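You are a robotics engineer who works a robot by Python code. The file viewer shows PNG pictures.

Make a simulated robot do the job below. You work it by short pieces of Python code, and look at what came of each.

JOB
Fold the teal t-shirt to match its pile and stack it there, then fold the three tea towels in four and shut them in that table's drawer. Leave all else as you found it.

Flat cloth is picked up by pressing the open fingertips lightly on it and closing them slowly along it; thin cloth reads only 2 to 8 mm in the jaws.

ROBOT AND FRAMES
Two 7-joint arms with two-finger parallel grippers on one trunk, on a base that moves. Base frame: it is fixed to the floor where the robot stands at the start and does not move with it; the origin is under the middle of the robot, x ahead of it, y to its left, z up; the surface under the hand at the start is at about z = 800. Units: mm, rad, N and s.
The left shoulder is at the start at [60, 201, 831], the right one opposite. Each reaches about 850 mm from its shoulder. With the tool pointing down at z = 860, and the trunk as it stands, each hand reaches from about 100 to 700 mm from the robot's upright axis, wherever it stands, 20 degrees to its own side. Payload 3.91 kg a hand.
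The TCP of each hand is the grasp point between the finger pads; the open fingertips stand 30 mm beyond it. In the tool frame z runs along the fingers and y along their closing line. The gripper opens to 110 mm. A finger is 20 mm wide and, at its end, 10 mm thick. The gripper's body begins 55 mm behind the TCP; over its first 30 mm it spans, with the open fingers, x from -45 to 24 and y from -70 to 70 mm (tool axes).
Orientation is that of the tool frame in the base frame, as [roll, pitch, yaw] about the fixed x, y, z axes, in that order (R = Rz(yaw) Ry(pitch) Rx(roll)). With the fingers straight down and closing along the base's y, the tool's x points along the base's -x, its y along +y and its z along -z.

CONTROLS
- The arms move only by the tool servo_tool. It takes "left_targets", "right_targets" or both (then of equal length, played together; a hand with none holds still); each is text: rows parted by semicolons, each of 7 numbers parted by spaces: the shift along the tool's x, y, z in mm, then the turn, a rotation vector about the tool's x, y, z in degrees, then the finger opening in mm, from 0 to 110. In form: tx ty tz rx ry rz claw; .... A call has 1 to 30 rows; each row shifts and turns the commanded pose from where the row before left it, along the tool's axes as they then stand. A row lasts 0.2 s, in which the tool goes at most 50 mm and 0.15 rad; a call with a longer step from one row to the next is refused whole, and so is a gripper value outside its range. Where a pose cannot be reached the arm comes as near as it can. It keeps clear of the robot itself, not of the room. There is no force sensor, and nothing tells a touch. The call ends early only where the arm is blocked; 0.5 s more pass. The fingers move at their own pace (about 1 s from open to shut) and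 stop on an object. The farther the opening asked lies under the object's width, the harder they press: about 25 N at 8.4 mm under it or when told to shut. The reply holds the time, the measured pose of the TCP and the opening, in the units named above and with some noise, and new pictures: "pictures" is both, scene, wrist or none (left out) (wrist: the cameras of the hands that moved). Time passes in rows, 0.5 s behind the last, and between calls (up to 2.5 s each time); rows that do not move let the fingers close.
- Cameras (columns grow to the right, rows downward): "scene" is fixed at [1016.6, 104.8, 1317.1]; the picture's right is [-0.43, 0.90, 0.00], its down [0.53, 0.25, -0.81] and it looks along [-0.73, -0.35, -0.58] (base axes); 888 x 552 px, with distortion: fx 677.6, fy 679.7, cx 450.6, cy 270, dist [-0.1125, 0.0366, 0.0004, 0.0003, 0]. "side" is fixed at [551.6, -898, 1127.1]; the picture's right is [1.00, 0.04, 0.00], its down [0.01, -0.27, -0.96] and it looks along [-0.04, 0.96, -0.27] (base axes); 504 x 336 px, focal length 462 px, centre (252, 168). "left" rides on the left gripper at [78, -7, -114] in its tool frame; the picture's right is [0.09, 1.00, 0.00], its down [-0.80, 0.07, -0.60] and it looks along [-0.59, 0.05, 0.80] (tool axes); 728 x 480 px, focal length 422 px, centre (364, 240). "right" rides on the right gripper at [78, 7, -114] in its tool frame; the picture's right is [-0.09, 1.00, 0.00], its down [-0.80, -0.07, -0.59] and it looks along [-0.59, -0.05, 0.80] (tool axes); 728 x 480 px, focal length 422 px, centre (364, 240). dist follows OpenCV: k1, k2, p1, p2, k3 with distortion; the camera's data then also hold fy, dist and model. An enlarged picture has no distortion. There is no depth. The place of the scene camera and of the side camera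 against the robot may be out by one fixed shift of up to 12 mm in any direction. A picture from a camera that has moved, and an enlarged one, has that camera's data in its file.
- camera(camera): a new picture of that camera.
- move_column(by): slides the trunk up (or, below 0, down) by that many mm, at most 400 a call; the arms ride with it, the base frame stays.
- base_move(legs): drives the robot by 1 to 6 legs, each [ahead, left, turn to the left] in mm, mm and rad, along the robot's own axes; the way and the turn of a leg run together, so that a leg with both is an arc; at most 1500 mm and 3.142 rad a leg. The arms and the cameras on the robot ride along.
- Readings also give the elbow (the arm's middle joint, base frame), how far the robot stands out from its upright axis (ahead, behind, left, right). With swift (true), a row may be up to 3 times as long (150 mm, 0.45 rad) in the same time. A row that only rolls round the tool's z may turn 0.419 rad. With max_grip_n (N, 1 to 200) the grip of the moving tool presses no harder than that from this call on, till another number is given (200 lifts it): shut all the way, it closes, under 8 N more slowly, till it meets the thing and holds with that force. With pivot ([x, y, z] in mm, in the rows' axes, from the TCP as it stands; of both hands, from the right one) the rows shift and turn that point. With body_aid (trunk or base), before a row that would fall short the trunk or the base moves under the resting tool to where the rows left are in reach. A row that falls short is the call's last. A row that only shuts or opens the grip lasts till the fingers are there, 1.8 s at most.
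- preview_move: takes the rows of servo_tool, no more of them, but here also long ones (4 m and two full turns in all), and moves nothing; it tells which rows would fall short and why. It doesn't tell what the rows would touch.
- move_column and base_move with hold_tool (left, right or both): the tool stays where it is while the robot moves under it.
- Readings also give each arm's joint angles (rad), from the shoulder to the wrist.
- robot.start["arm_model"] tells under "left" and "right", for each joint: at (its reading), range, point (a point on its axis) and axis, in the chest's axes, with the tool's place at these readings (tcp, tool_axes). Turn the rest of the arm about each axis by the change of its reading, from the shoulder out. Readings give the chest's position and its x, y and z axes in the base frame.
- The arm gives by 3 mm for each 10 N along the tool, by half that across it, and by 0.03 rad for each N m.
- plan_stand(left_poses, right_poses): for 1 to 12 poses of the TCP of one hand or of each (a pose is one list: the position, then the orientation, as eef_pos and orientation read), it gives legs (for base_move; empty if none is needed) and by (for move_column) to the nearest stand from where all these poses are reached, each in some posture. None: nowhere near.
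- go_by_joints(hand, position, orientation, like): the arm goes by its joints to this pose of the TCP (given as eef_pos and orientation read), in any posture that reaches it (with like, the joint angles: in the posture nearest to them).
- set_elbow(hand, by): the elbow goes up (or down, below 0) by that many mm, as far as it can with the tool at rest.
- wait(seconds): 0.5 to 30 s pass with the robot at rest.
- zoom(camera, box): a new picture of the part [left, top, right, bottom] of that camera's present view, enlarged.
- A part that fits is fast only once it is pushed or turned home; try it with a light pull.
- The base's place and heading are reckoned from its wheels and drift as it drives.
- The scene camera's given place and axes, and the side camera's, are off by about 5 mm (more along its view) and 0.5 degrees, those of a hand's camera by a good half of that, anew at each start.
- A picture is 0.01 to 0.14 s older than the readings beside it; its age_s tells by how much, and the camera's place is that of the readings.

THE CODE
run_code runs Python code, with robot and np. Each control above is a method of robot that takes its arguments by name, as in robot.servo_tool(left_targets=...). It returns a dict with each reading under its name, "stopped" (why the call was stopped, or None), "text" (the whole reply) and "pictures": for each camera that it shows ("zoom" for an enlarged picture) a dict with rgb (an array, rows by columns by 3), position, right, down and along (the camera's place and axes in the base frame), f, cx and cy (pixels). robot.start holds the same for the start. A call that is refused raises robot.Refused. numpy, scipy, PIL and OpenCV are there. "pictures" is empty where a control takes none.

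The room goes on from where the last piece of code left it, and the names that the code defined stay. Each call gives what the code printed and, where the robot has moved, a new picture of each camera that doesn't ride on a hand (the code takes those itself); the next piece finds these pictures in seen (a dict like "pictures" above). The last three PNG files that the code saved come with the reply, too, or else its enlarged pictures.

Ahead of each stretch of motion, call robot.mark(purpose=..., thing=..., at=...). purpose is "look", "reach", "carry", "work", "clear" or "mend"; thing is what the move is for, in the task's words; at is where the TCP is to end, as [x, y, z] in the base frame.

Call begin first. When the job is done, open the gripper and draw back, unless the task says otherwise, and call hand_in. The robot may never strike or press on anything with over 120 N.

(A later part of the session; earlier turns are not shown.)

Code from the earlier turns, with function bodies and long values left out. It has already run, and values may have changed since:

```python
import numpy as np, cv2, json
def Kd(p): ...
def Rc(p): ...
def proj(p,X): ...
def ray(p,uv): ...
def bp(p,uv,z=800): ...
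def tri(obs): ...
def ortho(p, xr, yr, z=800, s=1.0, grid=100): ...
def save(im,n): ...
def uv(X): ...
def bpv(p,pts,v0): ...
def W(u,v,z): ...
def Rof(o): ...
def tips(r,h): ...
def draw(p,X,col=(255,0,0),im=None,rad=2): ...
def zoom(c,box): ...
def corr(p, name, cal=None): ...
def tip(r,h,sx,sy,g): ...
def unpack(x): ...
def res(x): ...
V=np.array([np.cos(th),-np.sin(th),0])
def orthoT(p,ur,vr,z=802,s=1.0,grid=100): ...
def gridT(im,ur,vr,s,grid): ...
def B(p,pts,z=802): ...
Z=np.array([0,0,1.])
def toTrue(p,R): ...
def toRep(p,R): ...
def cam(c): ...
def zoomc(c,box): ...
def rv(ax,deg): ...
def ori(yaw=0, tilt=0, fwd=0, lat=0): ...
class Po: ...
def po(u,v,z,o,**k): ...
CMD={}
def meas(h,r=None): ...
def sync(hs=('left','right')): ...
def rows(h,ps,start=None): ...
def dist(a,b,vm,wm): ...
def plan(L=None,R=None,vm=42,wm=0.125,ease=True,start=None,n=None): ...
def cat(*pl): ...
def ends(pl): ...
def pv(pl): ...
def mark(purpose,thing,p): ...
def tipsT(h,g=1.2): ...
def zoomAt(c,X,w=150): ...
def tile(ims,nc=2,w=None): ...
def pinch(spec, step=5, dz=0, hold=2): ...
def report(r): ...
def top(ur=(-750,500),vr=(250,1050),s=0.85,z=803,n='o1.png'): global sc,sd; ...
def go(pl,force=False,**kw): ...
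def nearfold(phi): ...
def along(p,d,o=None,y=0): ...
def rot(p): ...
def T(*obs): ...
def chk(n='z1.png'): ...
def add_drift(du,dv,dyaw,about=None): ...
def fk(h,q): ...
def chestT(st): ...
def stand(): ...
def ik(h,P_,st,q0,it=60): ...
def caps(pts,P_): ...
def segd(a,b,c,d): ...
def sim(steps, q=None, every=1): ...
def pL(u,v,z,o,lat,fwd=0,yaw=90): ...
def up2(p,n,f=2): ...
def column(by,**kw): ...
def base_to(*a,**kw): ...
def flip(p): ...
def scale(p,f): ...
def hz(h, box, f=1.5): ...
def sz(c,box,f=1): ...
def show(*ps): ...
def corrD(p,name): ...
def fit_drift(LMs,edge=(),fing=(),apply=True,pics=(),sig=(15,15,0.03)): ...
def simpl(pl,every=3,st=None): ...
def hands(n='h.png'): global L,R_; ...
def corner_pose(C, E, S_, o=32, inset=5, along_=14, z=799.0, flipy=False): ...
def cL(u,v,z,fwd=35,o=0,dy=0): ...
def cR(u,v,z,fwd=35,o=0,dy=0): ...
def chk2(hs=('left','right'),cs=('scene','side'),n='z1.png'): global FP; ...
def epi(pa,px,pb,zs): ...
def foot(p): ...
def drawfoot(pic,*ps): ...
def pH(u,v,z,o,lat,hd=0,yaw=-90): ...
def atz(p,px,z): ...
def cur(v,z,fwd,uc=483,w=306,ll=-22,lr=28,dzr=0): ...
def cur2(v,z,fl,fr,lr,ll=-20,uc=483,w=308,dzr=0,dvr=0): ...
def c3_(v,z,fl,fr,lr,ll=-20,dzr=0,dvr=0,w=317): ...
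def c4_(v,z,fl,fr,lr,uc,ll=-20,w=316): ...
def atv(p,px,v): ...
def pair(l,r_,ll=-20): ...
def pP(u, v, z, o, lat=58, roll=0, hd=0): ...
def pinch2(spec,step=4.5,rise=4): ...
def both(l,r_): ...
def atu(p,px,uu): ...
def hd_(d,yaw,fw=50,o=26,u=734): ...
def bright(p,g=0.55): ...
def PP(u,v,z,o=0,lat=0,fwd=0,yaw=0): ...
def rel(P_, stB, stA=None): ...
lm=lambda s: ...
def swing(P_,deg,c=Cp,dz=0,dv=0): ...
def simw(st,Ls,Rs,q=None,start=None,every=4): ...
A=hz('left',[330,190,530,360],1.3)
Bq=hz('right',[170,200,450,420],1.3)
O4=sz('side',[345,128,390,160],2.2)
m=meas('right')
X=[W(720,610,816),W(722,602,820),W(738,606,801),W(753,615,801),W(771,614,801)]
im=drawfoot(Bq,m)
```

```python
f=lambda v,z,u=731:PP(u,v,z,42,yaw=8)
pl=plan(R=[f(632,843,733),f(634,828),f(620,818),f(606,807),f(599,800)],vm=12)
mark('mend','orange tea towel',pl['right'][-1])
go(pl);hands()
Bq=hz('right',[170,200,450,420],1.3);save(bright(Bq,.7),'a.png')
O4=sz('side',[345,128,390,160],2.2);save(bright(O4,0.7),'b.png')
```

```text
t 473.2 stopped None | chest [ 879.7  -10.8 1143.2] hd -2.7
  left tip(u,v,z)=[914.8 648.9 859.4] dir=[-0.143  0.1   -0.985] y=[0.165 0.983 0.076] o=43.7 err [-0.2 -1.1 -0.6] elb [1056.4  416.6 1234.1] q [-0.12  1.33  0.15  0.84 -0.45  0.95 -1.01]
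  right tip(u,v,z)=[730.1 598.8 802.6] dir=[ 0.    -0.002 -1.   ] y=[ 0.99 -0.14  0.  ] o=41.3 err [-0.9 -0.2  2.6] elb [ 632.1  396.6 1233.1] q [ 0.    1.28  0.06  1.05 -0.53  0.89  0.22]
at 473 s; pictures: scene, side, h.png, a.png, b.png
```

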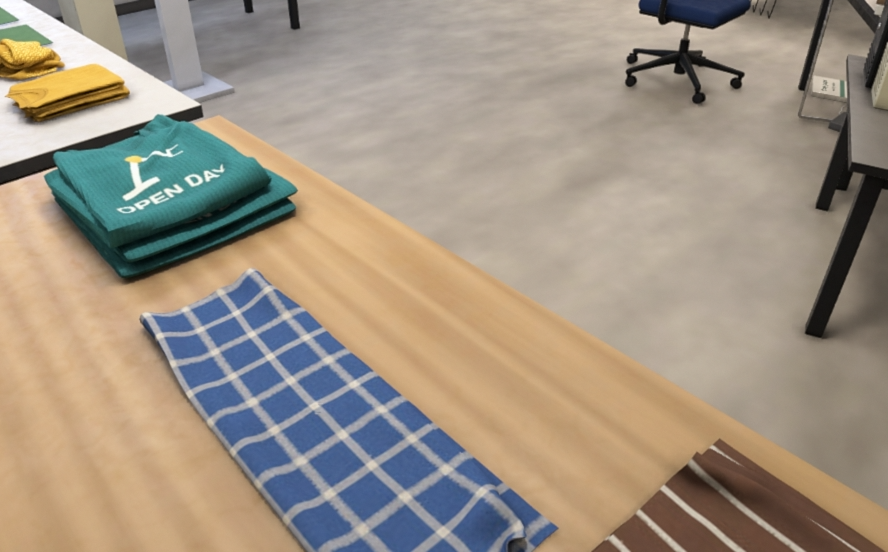

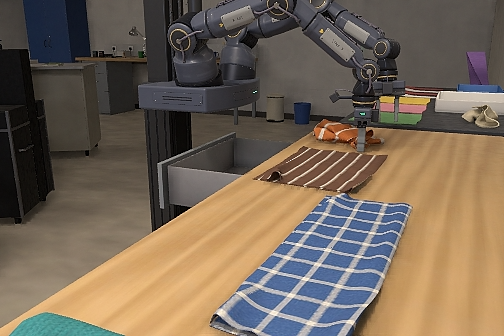

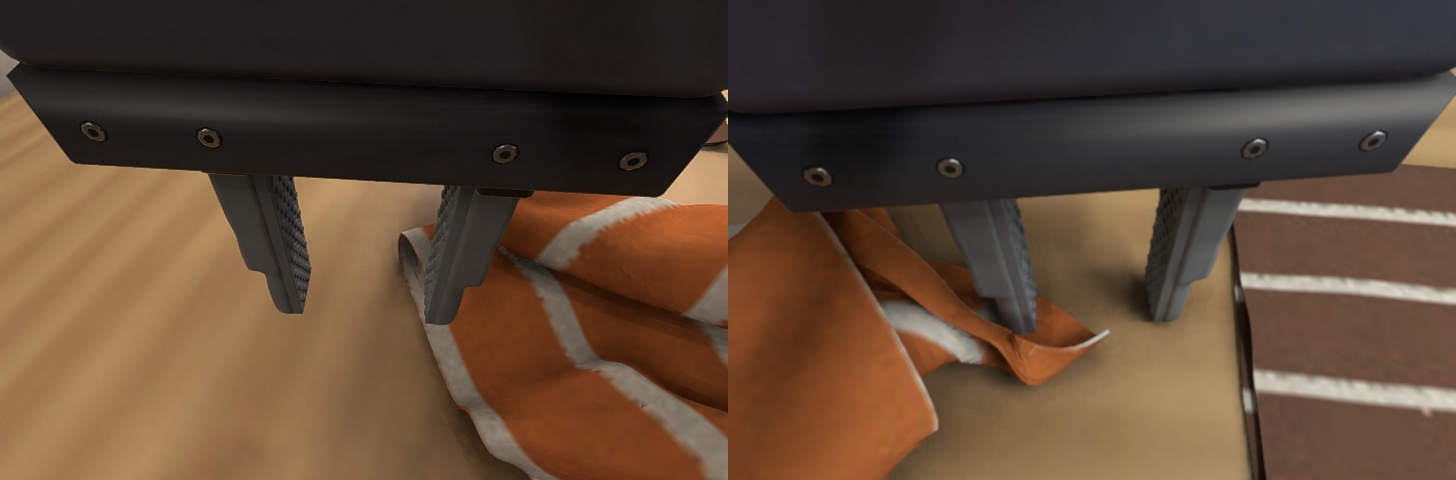

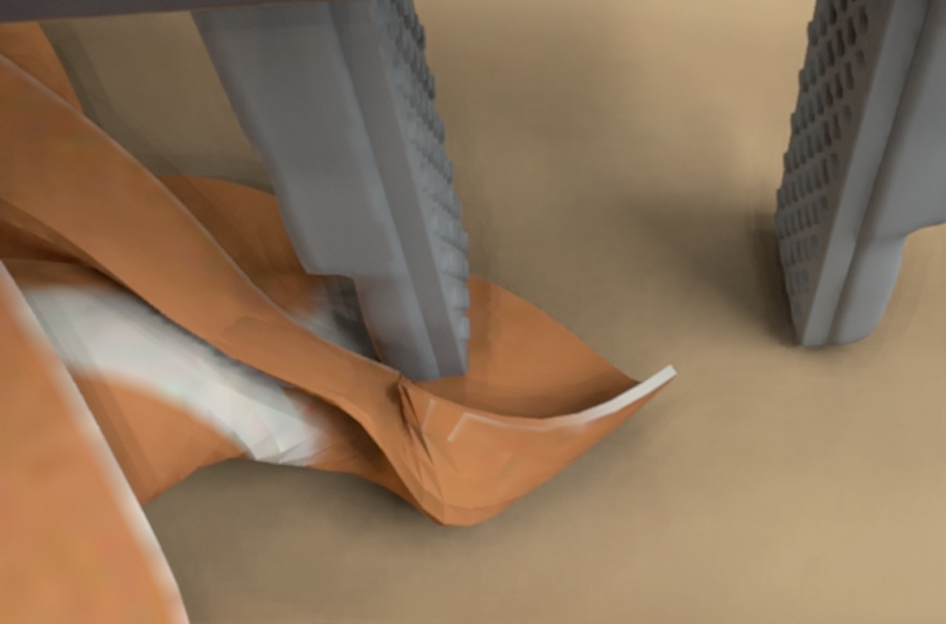

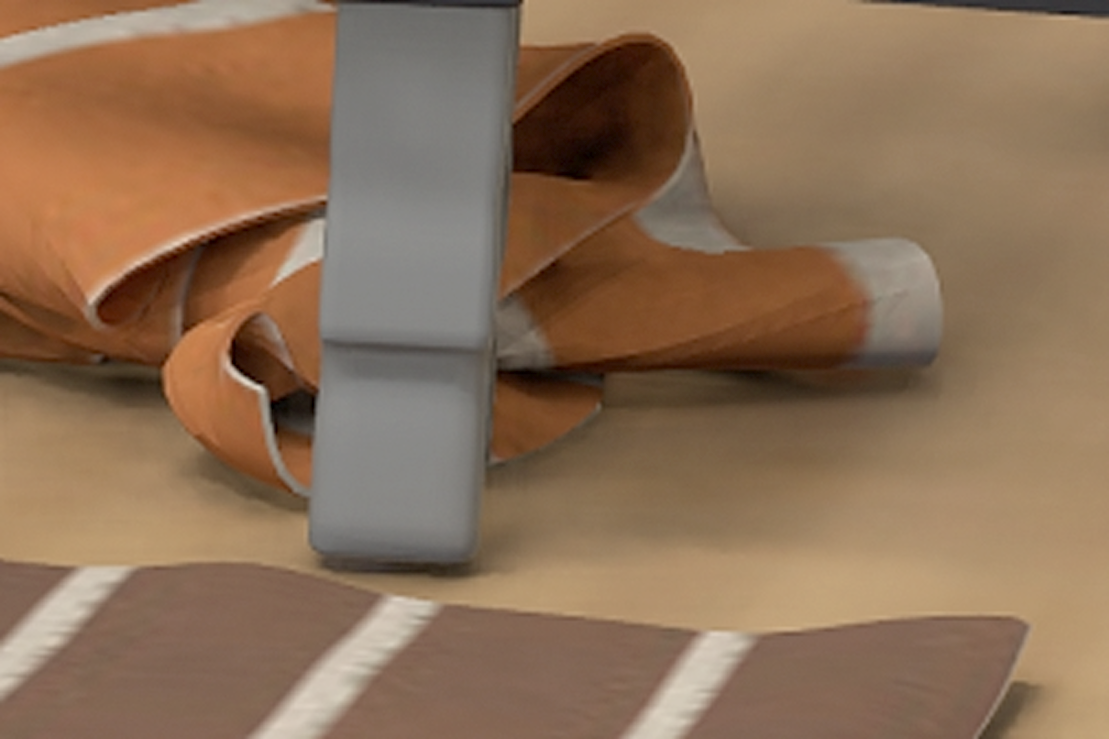

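```python
a=CMD['right'];cfi=a.tip+a.R[:,1]*(a.o/2+3)
def about(P_,c,deg,dz=0,dv=0): R=rv(Z,deg);return Po(c+R@(P_.tip-c)+Z*dz+V*dv,R@P_.R,P_.o)
ps=[about(a,cfi,-2,4),about(a,cfi,-12,4.5,-0.5),about(a,cfi,-23,4.5,-1.5),about(a,cfi,-32,4,-2),about(a,cfi,-34,0,-2)]
go({'right':ps})
Bq=hz('right',[170,200,450,420],1.3);save(bright(Bq,.7),'a.png')
O4=sz('side',[345,128,390,160],2.2);save(bright(O4,0.7),'b.png')
```

```text
Traceback (most recent call last):
  File "code230", line 4, in <module>
    go({'right':ps})
    ~~^^^^^^^^^^^^^^
  File "code20", line 11, in go
    r=robot.servo_tool(**args,**kw)
Refused: row 2 steps farther than a row can; nothing moved
at 473 s; pictures: scene, side
```

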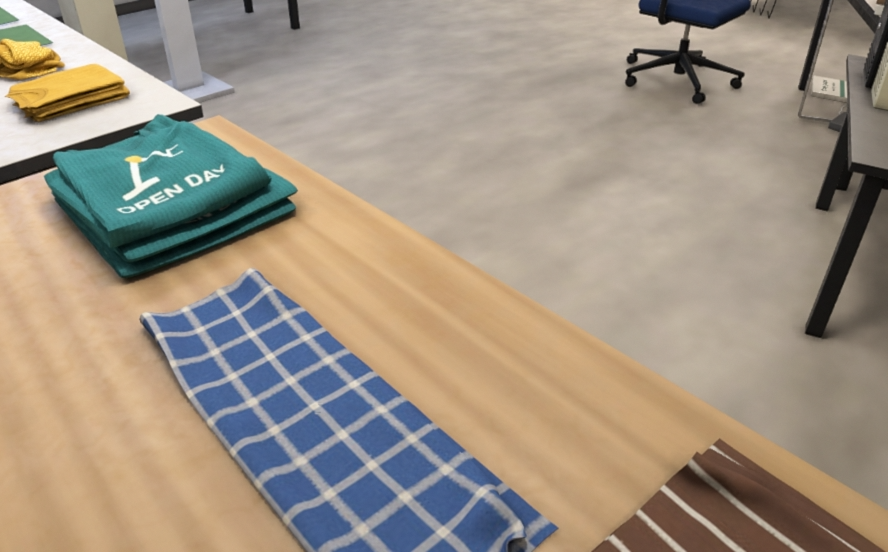

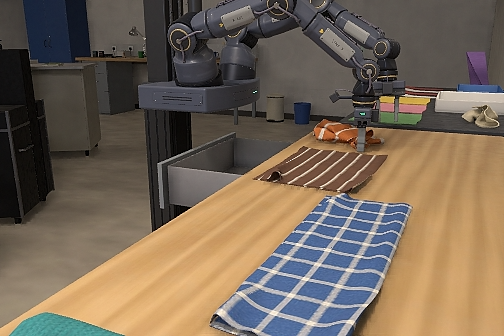

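```python
ps=[about(a,cfi,-2,4),about(a,cfi,-10,4.5,-0.5),about(a,cfi,-18,4.5,-1),about(a,cfi,-26,4.5,-1.5),about(a,cfi,-32,4,-2),about(a,cfi,-34,0,-2)]
go({'right':ps})
Bq=hz('right',[170,200,450,420],1.3);save(bright(Bq,.7),'a.png')
O4=sz('side',[345,128,390,160],2.2);save(bright(O4,0.7),'b.png')
```

```text
t 474.8 stopped None | chest [ 879.7  -11.1 1143.3] hd -2.7
  left tip(u,v,z)=[915.  648.9 859.3] dir=[-0.143  0.1   -0.985] y=[0.165 0.983 0.076] o=43.7 err [ 0.  -1.1 -0.7] elb [1058.8  420.8 1230.5] q [-0.12  1.33  0.15  0.84 -0.45  0.95 -1.01]
  right tip(u,v,z)=[732.2 583.2 800.9] dir=[-0.001  0.002 -1.   ] y=[ 0.898  0.441 -0.   ] o=40.8 err [-1.   0.   0.9] elb [ 652.7  394.4 1254.3] q [-0.07  1.24 -0.08  1.14 -0.39  0.8   0.78]
at 475 s; pictures: scene, side, a.png, b.png
```

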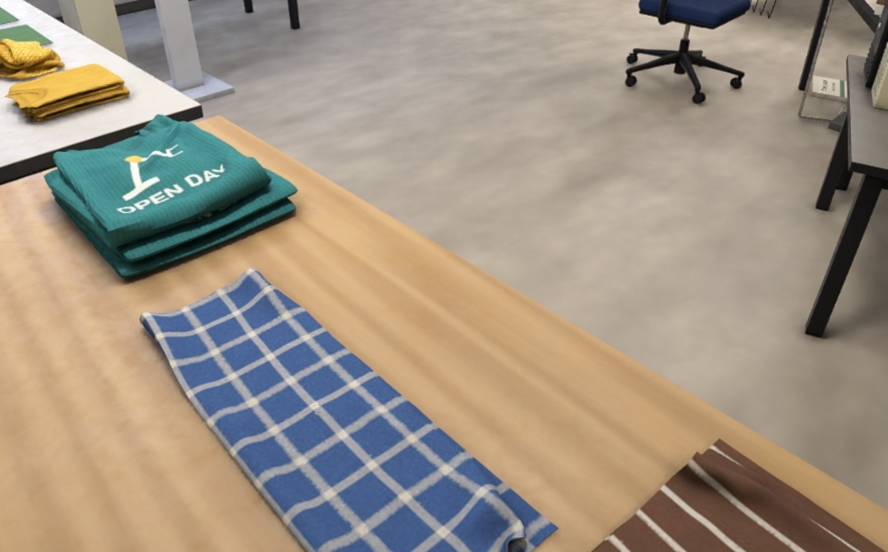

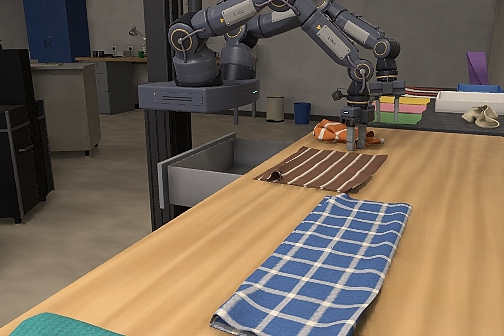

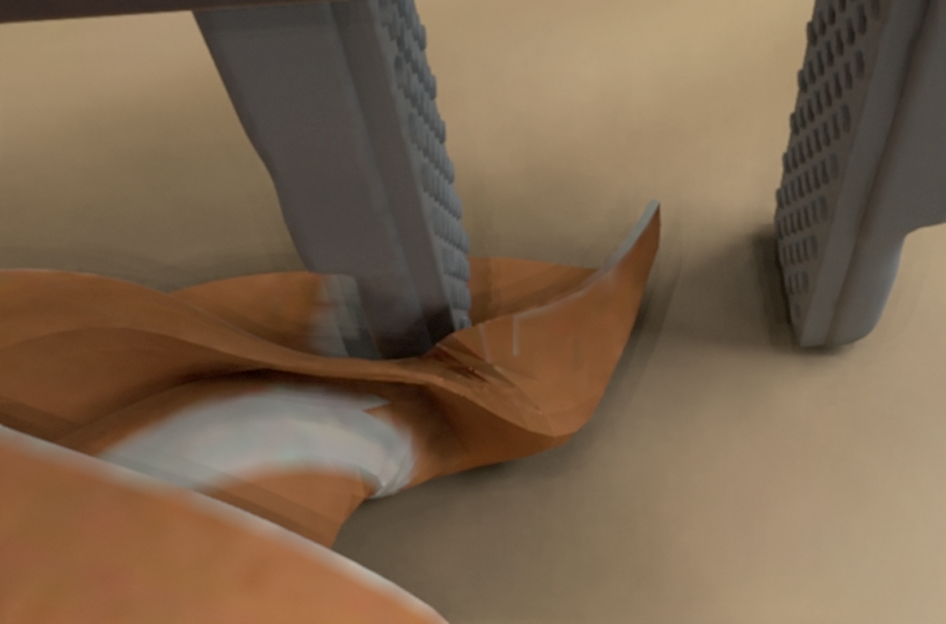

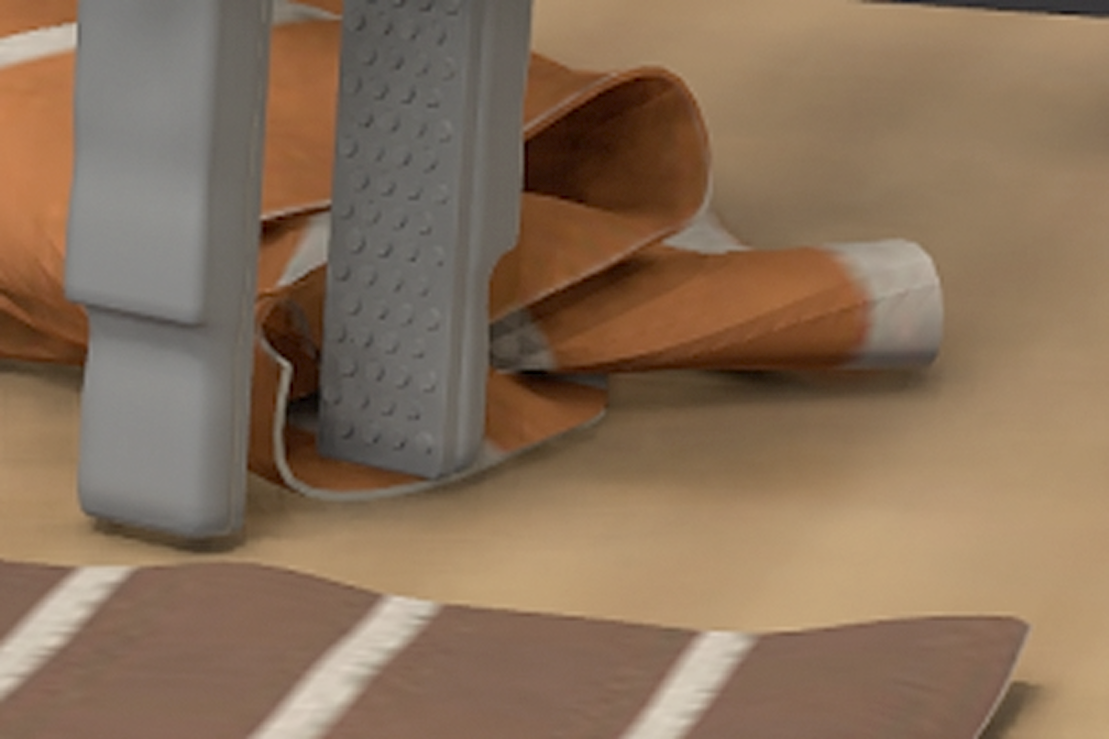

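```python
pl=pinch2({'right':1});pl['right']=[p.mv(z=-0.7) if i<len(pl['right'])-4 else p for i,p in enumerate(pl['right'])]
go(pl)
Bq=hz('right',[170,200,450,420],1.3);save(bright(Bq,.7),'a.png')
O4=sz('side',[345,128,390,160],2.2);save(bright(O4,0.7),'b.png')
```

```text
t 478.0 stopped None | chest [ 879.7  -10.6 1142.8] hd -2.7
  left tip(u,v,z)=[915.2 649.3 858.9] dir=[-0.143  0.1   -0.985] y=[0.165 0.983 0.076] o=43.7 err [ 0.2 -0.7 -1.1] elb [1058.8  420.8 1230.5] q [-0.12  1.33  0.15  0.84 -0.45  0.95 -1.01]
  right tip(u,v,z)=[750.  590.2 802.7] dir=[-0.003  0.003 -1.   ] y=[ 0.898  0.439 -0.002] o=2.5 err [ 0.1 -1.  -1.6] elb [ 657.4  399.6 1249.2] q [-0.09  1.27 -0.05  1.1  -0.41  0.84  0.81]
at 478 s; pictures: scene, side, a.png, b.png
```

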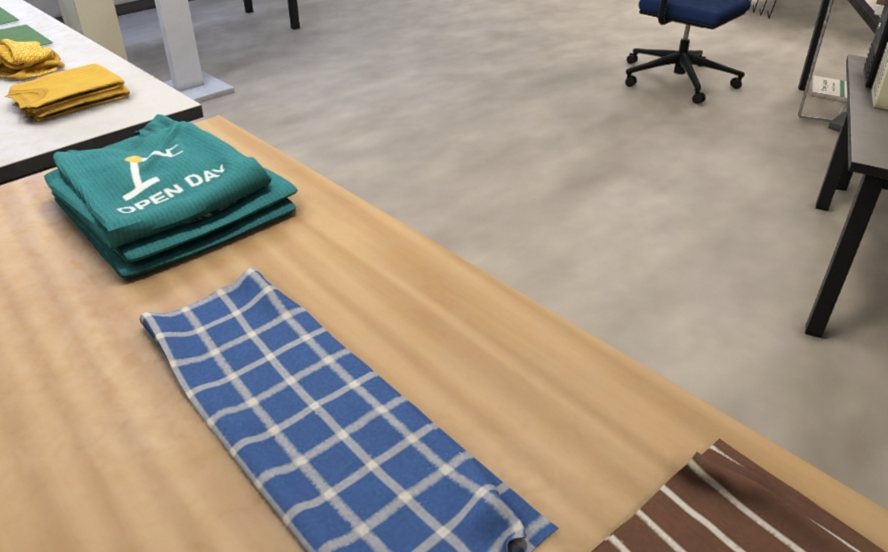

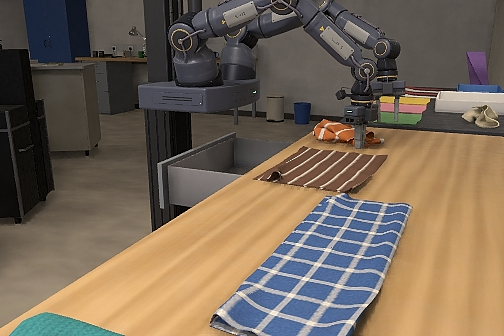

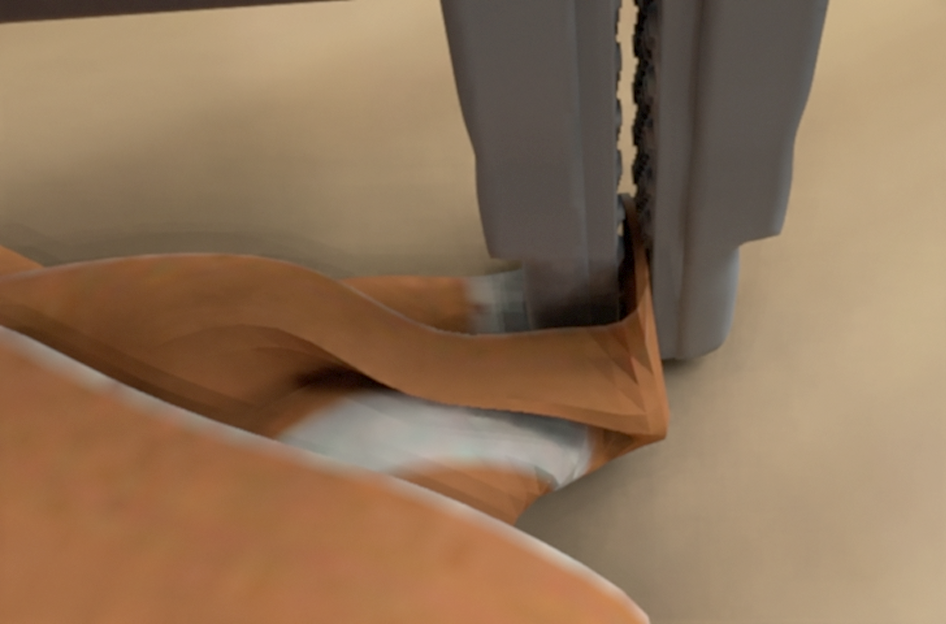

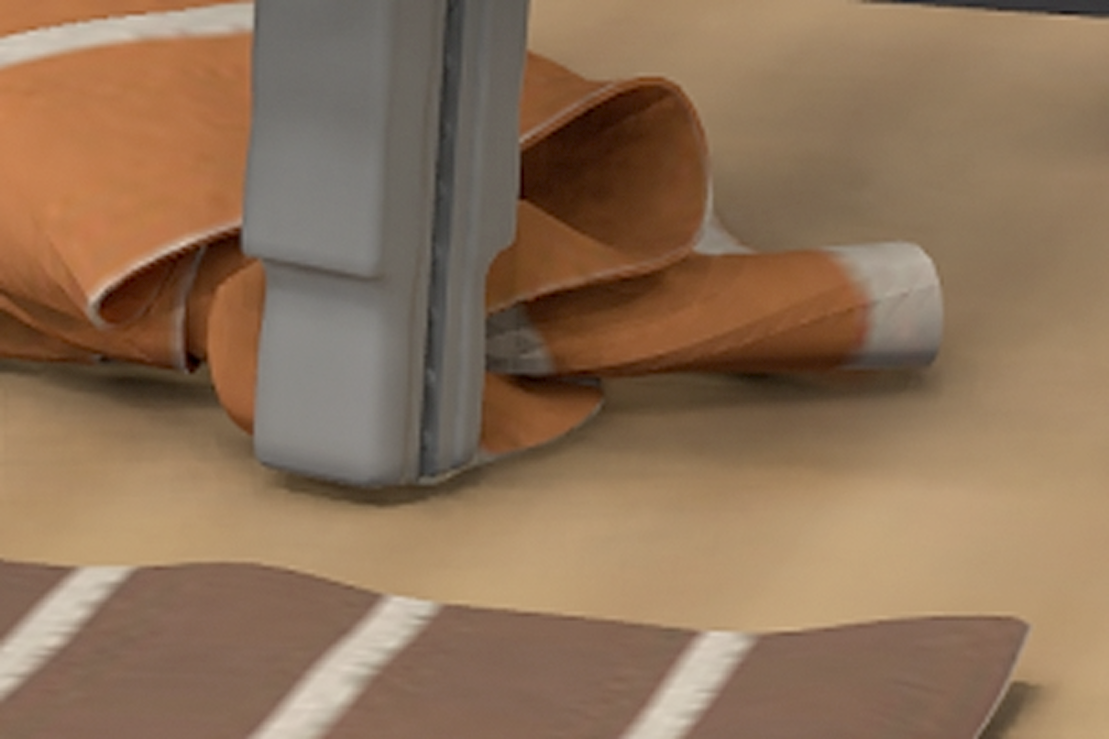

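```python
r_=CMD['right'];l=CMD['left']
Rw=[PP(750,592,835,0,yaw=-12),PP(742,590,880,0,yaw=35),PP(725,585,905,0,yaw=90,lat=8)]
Lw=[l.mv(z=2),PP(905,652,868,44,yaw=-110,fwd=6,lat=-8),PP(880,650,865,44,yaw=-145,fwd=6,lat=-6)]
pl=plan(L=Lw,R=Rw,wm=0.14);simpl(pl,3)
mark('mend','orange tea towel',Lw[-1])
go(pl);hands()
O4=sz('side',[295,95,405,160],2.2);save(bright(O4,0.8),'b.png')
```

```text
0  l e0 q[-0.1  1.3  0.1  0.8 -0.5  1.  -1. ] elb[1069  374 1231] | r e0 q[-0.1  1.3 -0.   1.1 -0.4  0.9  0.7] elb[ 666  368 1251] | gap 66
3  l e0 q[-0.1  1.3  0.2  0.8 -0.5  1.  -1.1] elb[1071  374 1231] | r e0 q[-0.1  1.2  0.1  1.1 -0.5  0.9  0.4] elb[ 650  359 1271] | gap 58
6  l e0 q[-0.1  1.3  0.2  0.8 -0.5  1.  -1.4] elb[1071  375 1228] | r e0 q[-0.   1.1  0.1  1.1 -0.6  1.  -0. ] elb[ 634  354 1279] | gap 66
9  l e0 q[-0.1  1.4  0.3  0.8 -0.6  1.  -1.6] elb[1068  376 1223] | r e0 q[ 0.   1.1  0.2  1.2 -0.6  1.  -0.4] elb[ 611  347 1284] | gap 81
12  l e0 q[-0.1  1.4  0.3  0.8 -0.6  1.  -1.8] elb[1061  377 1218] | r e0 q[ 0.1  1.1  0.4  1.2 -0.7  1.  -0.8] elb[ 582  340 1282] | gap 82
15  l e0 q[-0.1  1.4  0.3  0.7 -0.7  1.  -2. ] elb[1055  378 1213] | r e0 q[ 0.2  1.1  0.5  1.2 -0.7  1.1 -1.2] elb[ 562  336 1275] | gap 69
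t 481.7 stopped None | chest [ 879.4  -10.7 1143.4] hd -2.7
  left tip(u,v,z)=[879.6 651.4 865.6] dir=[-0.111  0.103 -0.988] y=[-0.815  0.56   0.15 ] o=43.7 err [-0.4  1.4  0.6] elb [1042.7  425.7 1215.7] q [-0.15  1.39  0.3   0.76 -0.65  1.03 -2.01]
  right tip(u,v,z)=[722.8 583.7 903.3] dir=[ 0.135  0.    -0.991] y=[ 0.005 -1.     0.001] o=2.5 err [-2.2 -1.3 -1.7] elb [ 550.5  354.7 1279. ] q [ 0.21  1.05  0.44  1.22 -0.71  1.04 -1.15]
at 482 s; pictures: scene, side, h.png, b.png
```

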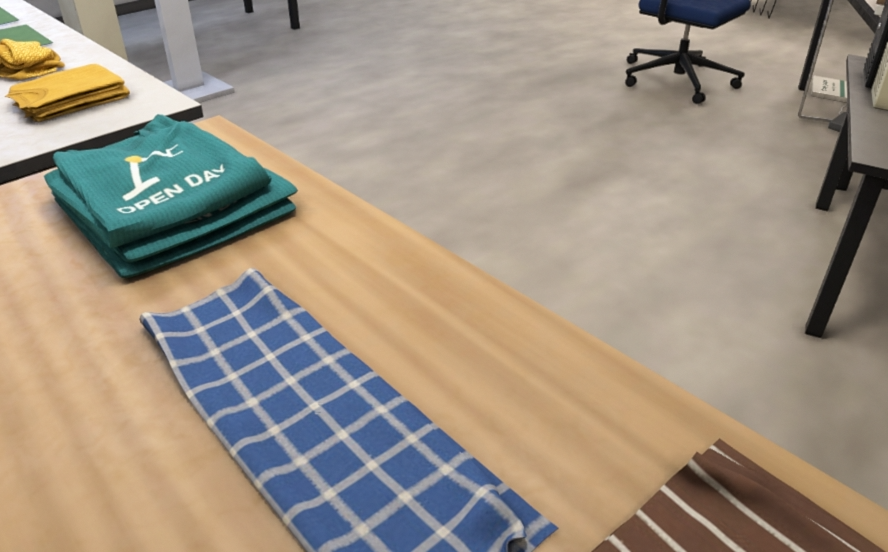

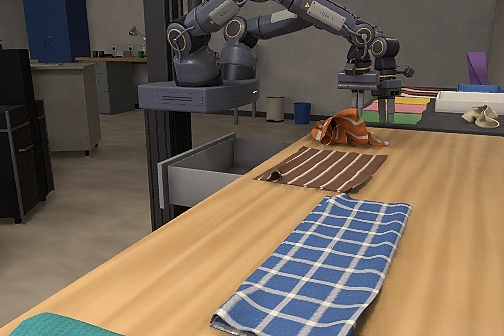

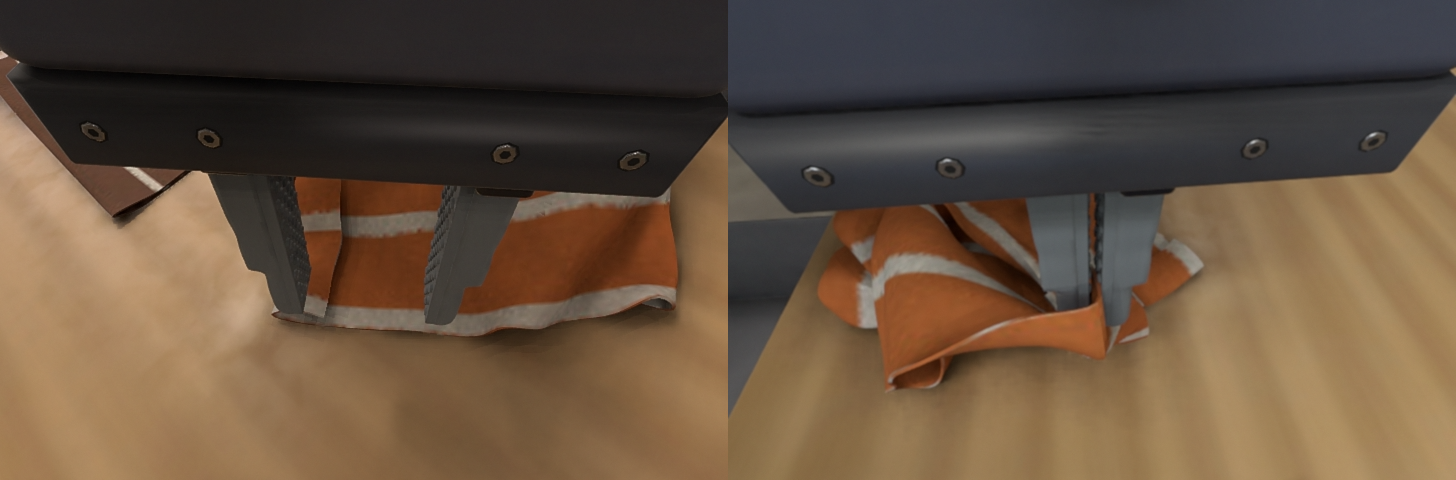

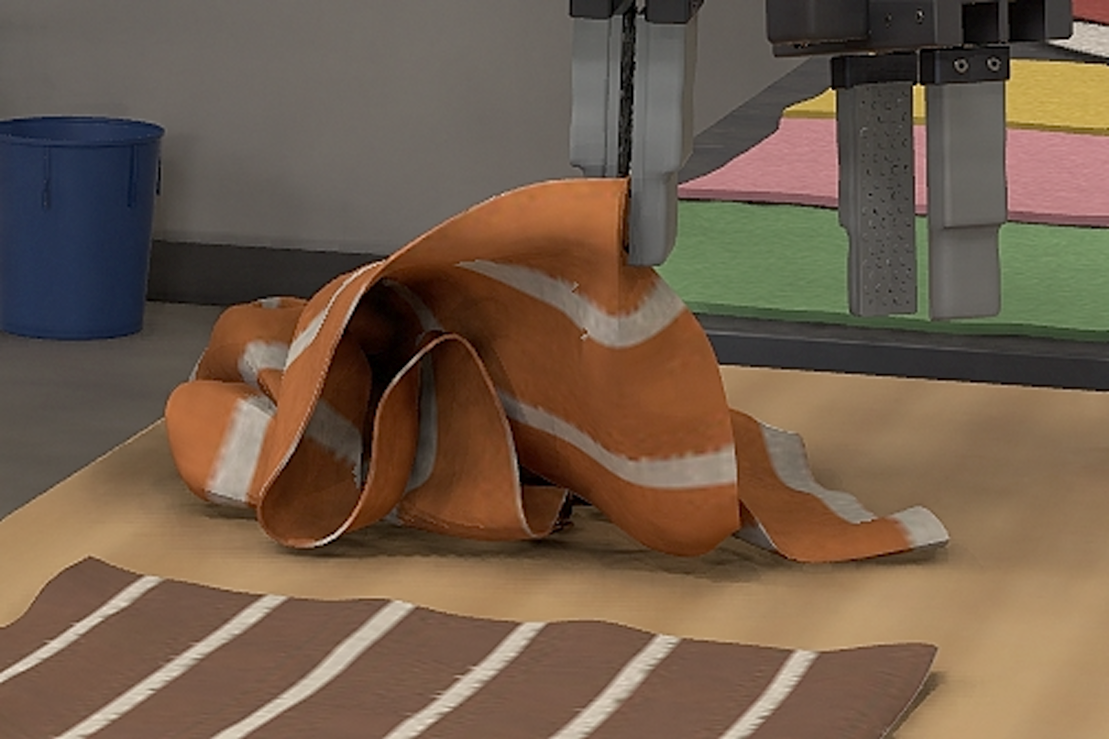

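```python
A=hz('left',[230,200,450,360],1.6);save(bright(A,.7),'a.png')
O4=sz('side',[355,128,400,158],2.2);save(bright(O4,0.7),'b.png');print(A['rgb'].shape)
```

```text
(768, 1165, 3)
at 482 s; pictures: a.png, b.png
```

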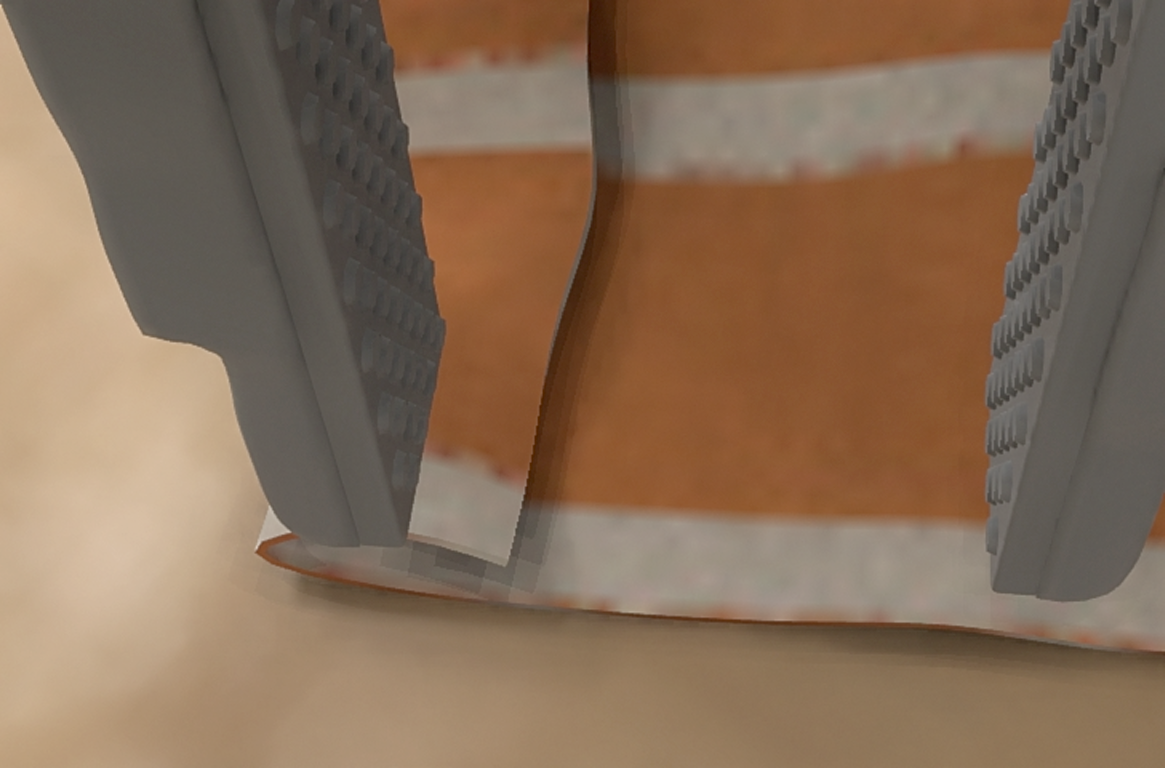

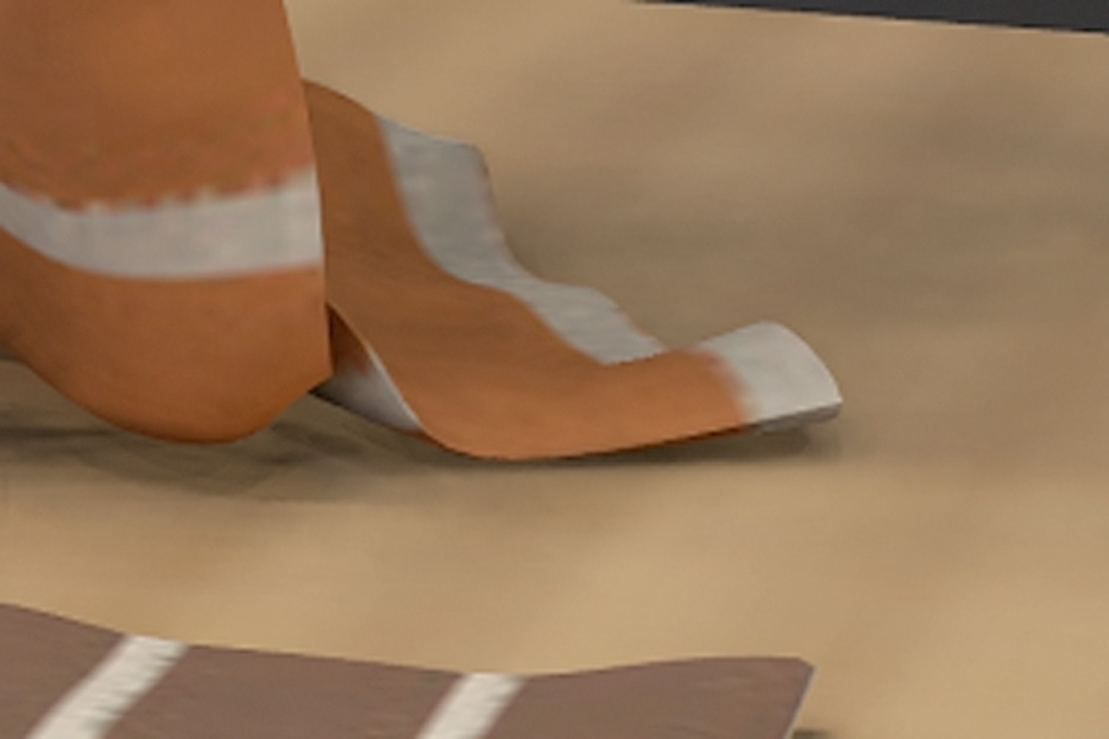

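```python
print('flap corner',T((A,(510,565)),(O4,(770,322))))
print('crease end',T((A,(257,550)),(O4,(841,405))))
print('flap stripe edge',T((A,(527,490)),(O4,(700,350))))
print('base side edge',B(A,[(560,608),(900,627)],802))
print('flap edge',[B(A,[(510,565),(545,390),(592,200)],z) for z in (806,812,818)])
O5=hz('right',[400,215,500,345],1.6);save(bright(O5,.7),'a.png')
```

```text
flap corner (array([846.8, 654.7, 810.6]), np.float64(10.4))
crease end (array([818.7, 668.6, 806.4]), np.float64(2.0))
flap stripe edge (array([840.8, 646.5, 807.7]), np.float64(13.6))
base side edge [[850.4 652.1 802. ]
 [882.8 631.8 802. ]]
flap edge [array([[844.2, 652.4, 806. ],
       [832.4, 633.2, 806. ],
       [818.9, 609.2, 806. ]]), array([[847.3, 653.7, 812. ],
       [835.8, 635. , 812. ],
       [822.8, 611.8, 812. ]]), array([[850.2, 655. , 818. ],
       [839.2, 636.8, 818. ],
       [826.5, 614.3, 818. ]])]
at 482 s; pictures: a.png
```

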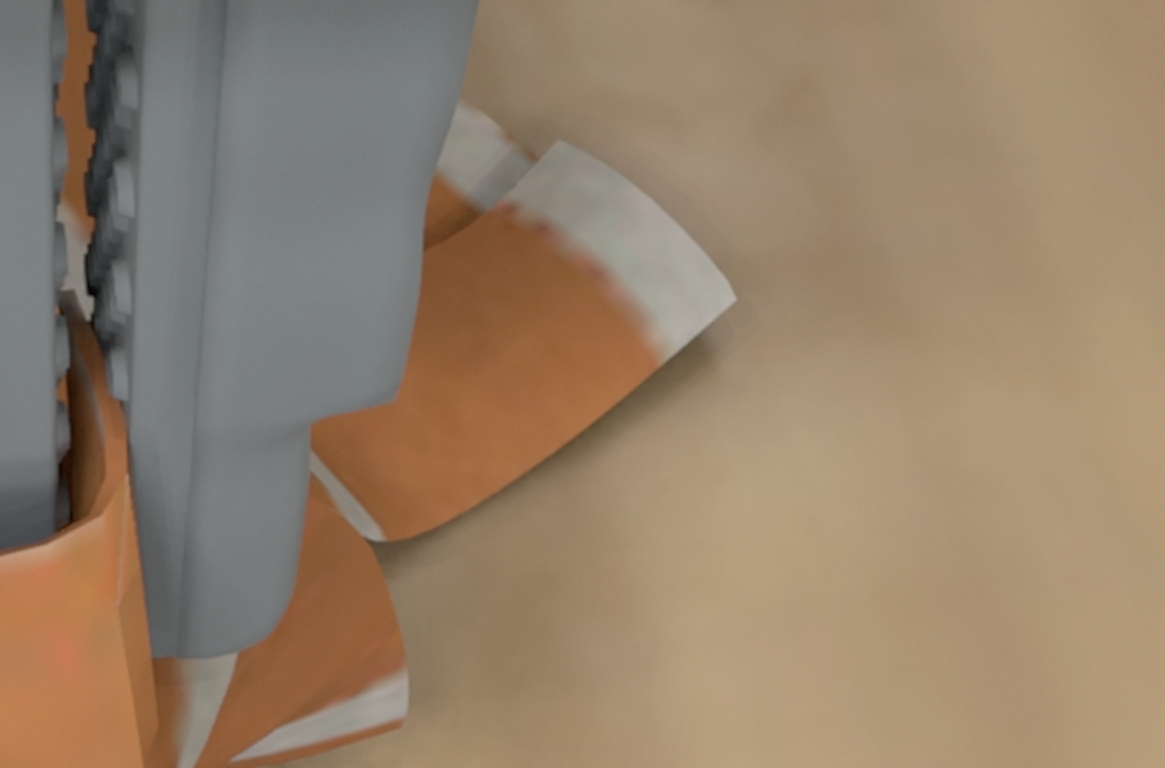

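```python
print('flap corner',T((A,(510,565)),(O5,(560,140))))
print('crease end',T((A,(257,550)),(O5,(736,298))))
print('flap stripe edge',T((A,(527,490)),(O5,(500,203))))
print('crease line',B(O5,[(660,362),(500,493),(385,540)],803))
```

```text
flap corner (array([845.8, 654. , 809.7]), np.float64(6.8))
crease end (array([819.1, 669.5, 807.7]), np.float64(8.8))
flap stripe edge (array([839.2, 645.2, 806. ]), np.float64(7.3))
crease line [[813.7 660.5 803. ]
 [796.5 637.3 803. ]
 [791.3 623.  803. ]]
at 482 s; pictures: none, as the robot has not moved
```

```python
Lb=PP(824.5,649.5,804,46,yaw=-149)
pl=plan(L=[Lb.mv(u=14,z=42),Lb.mv(z=14),Lb],vm=22);simpl(pl,2)
mark('mend','orange tea towel',Lb)
go(pl)
A=hz('left',[230,200,480,380],1.6);save(bright(A,.7),'a.png')
O4=sz('side',[355,128,400,158],2.2);save(bright(O4,0.7),'b.png')
```

```text
0  l e0 q[-0.2  1.4  0.3  0.7 -0.7  1.1 -2. ] elb[1038  378 1203] | r e0 q[ 0.2  1.1  0.4  1.2 -0.7  1.1 -1.2] elb[ 563  336 1275] | gap 58
2  l e1 q[-0.3  1.8  0.3  0.  -0.6  1.5 -2.2] elb[ 958  362 1115] | r e0 q[ 0.2  1.1  0.4  1.2 -0.7  1.1 -1.2] elb[ 563  336 1275] | gap 34
4  l e7 q[-0.3  1.8  0.3  0.  -0.6  1.4 -2.2] elb[ 952  358 1098] | r e0 q[ 0.2  1.1  0.4  1.2 -0.7  1.1 -1.2] elb[ 563  336 1275] | gap 24
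5  l e8 q[-0.3  1.8  0.3  0.  -0.6  1.4 -2.2] elb[ 952  357 1094] | r e0 q[ 0.2  1.1  0.4  1.2 -0.7  1.1 -1.2] elb[ 563  336 1275] | gap 24
NOT RUN (from row 0 of 6): left hand would fall short: row 4, 6 (row 4: joint 4 at its end (1 is at the shoulder); short by 18.0 mm and 0.0 rad; no clear posture reaches the last pose from here; it does with the base 100.0 mm ahead and 0.0 to the left; it does with the tool turned by [-0.314, -0.419, 0.0] rad about the base axes; with body_aid the robot looks for a place from which the rows are in reach)
at 482 s; pictures: scene, side, a.png, b.png
```

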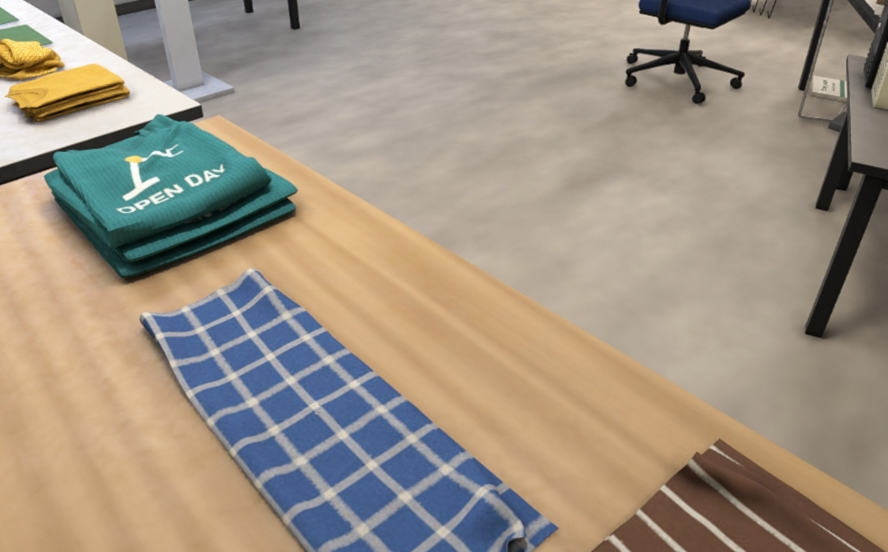

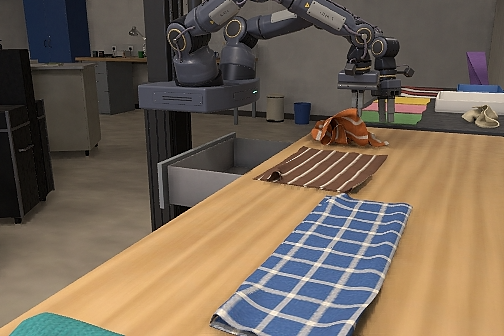

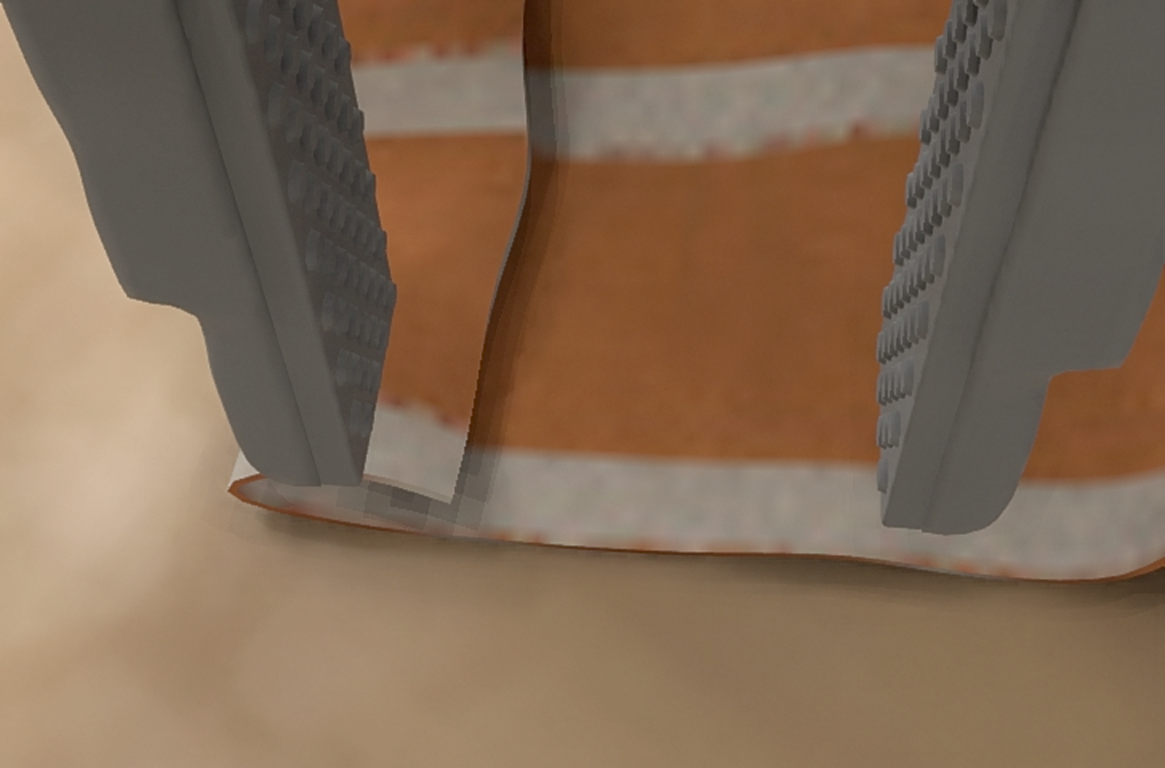

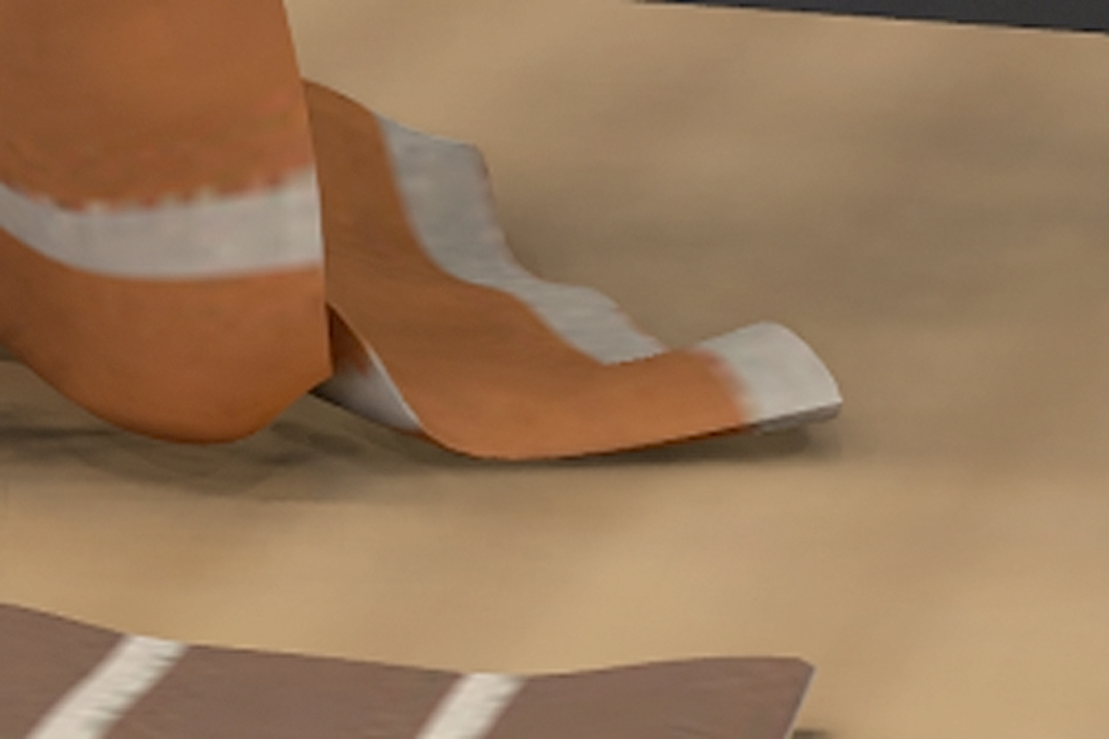

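```python
def leanto(P_,d,deg):
    # lean the fingers towards the horizontal direction d=(u,v), tip fixed
    dd=W(d[0],d[1],0);dd/=np.linalg.norm(dd);ax=np.cross(-Z,dd)
    return Po(P_.tip,rv(ax,deg)@P_.R,P_.o)
Lb=leanto(leanto(PP(824.5,649.5,806,46,yaw=-149),(0.52,0.86),10),(-0.86,0.52),4);print(Lb,uv(foot(Lb)))
pl=plan(L=[Lb.mv(u=14,z=42),Lb.mv(z=14),Lb],vm=22);simpl(pl,2)
go(pl)
A=hz('left',[230,200,480,380],1.6);save(bright(A,.7),'a.png')
O4=sz('side',[355,128,400,158],2.2);save(bright(O4,0.7),'b.png')
```

```text
tip(u,v,z)=[824.5 649.5 806. ] dir=[ 0.031  0.184 -0.982] y=[-0.855  0.514  0.069] o=46.0 [[799.7 652.9 805.9]
 [810.  669.7 809.3]
 [801.5 674.8 810. ]
 [791.1 658.1 806.6]
 [839.  629.3 802.7]
 [849.3 646.1 806.1]
 [857.9 640.9 805.4]
 [847.5 624.2 802. ]]
0  l e0 q[-0.2  1.4  0.3  0.7 -0.7  1.  -2. ] elb[1040  377 1213] | r e0 q[ 0.2  1.1  0.4  1.2 -0.7  1.1 -1.2] elb[ 563  336 1275] | gap 56
2  l e0 q[-0.3  1.5  0.2  0.7 -0.7  1.  -1.9] elb[ 996  371 1200] | r e0 q[ 0.2  1.1  0.4  1.2 -0.7  1.1 -1.2] elb[ 563  336 1275] | gap 25
4  l e0 q[-0.3  1.6  0.2  0.6 -0.7  1.  -1.9] elb[ 980  370 1167] | r e0 q[ 0.2  1.1  0.4  1.2 -0.7  1.1 -1.2] elb[ 563  336 1275] | gap 12
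5  l e0 q[-0.3  1.6  0.2  0.5 -0.7  1.  -1.9] elb[ 979  370 1161] | r e0 q[ 0.2  1.1  0.4  1.2 -0.7  1.1 -1.2] elb[ 563  336 1275] | gap 12
t 483.7 stopped None | chest [ 878.8  -11.9 1142.5] hd -2.7
  left tip(u,v,z)=[823.2 650.9 805.1] dir=[ 0.031  0.186 -0.982] y=[-0.857  0.511  0.069] o=45.8 err [-1.3  1.4 -0.9] elb [ 962.8  408.4 1164.2] q [-0.31  1.62  0.2   0.55 -0.74  1.02 -1.92]
  right tip(u,v,z)=[722.7 583.9 903.3] dir=[ 0.137 -0.002 -0.991] y=[ 0.005 -1.     0.003] o=2.5 err [-2.3 -1.1 -1.7] elb [ 550.5  354.7 1279. ] q [ 0.21  1.06  0.44  1.21 -0.71  1.04 -1.15]
at 484 s; pictures: scene, side, a.png, b.png
```

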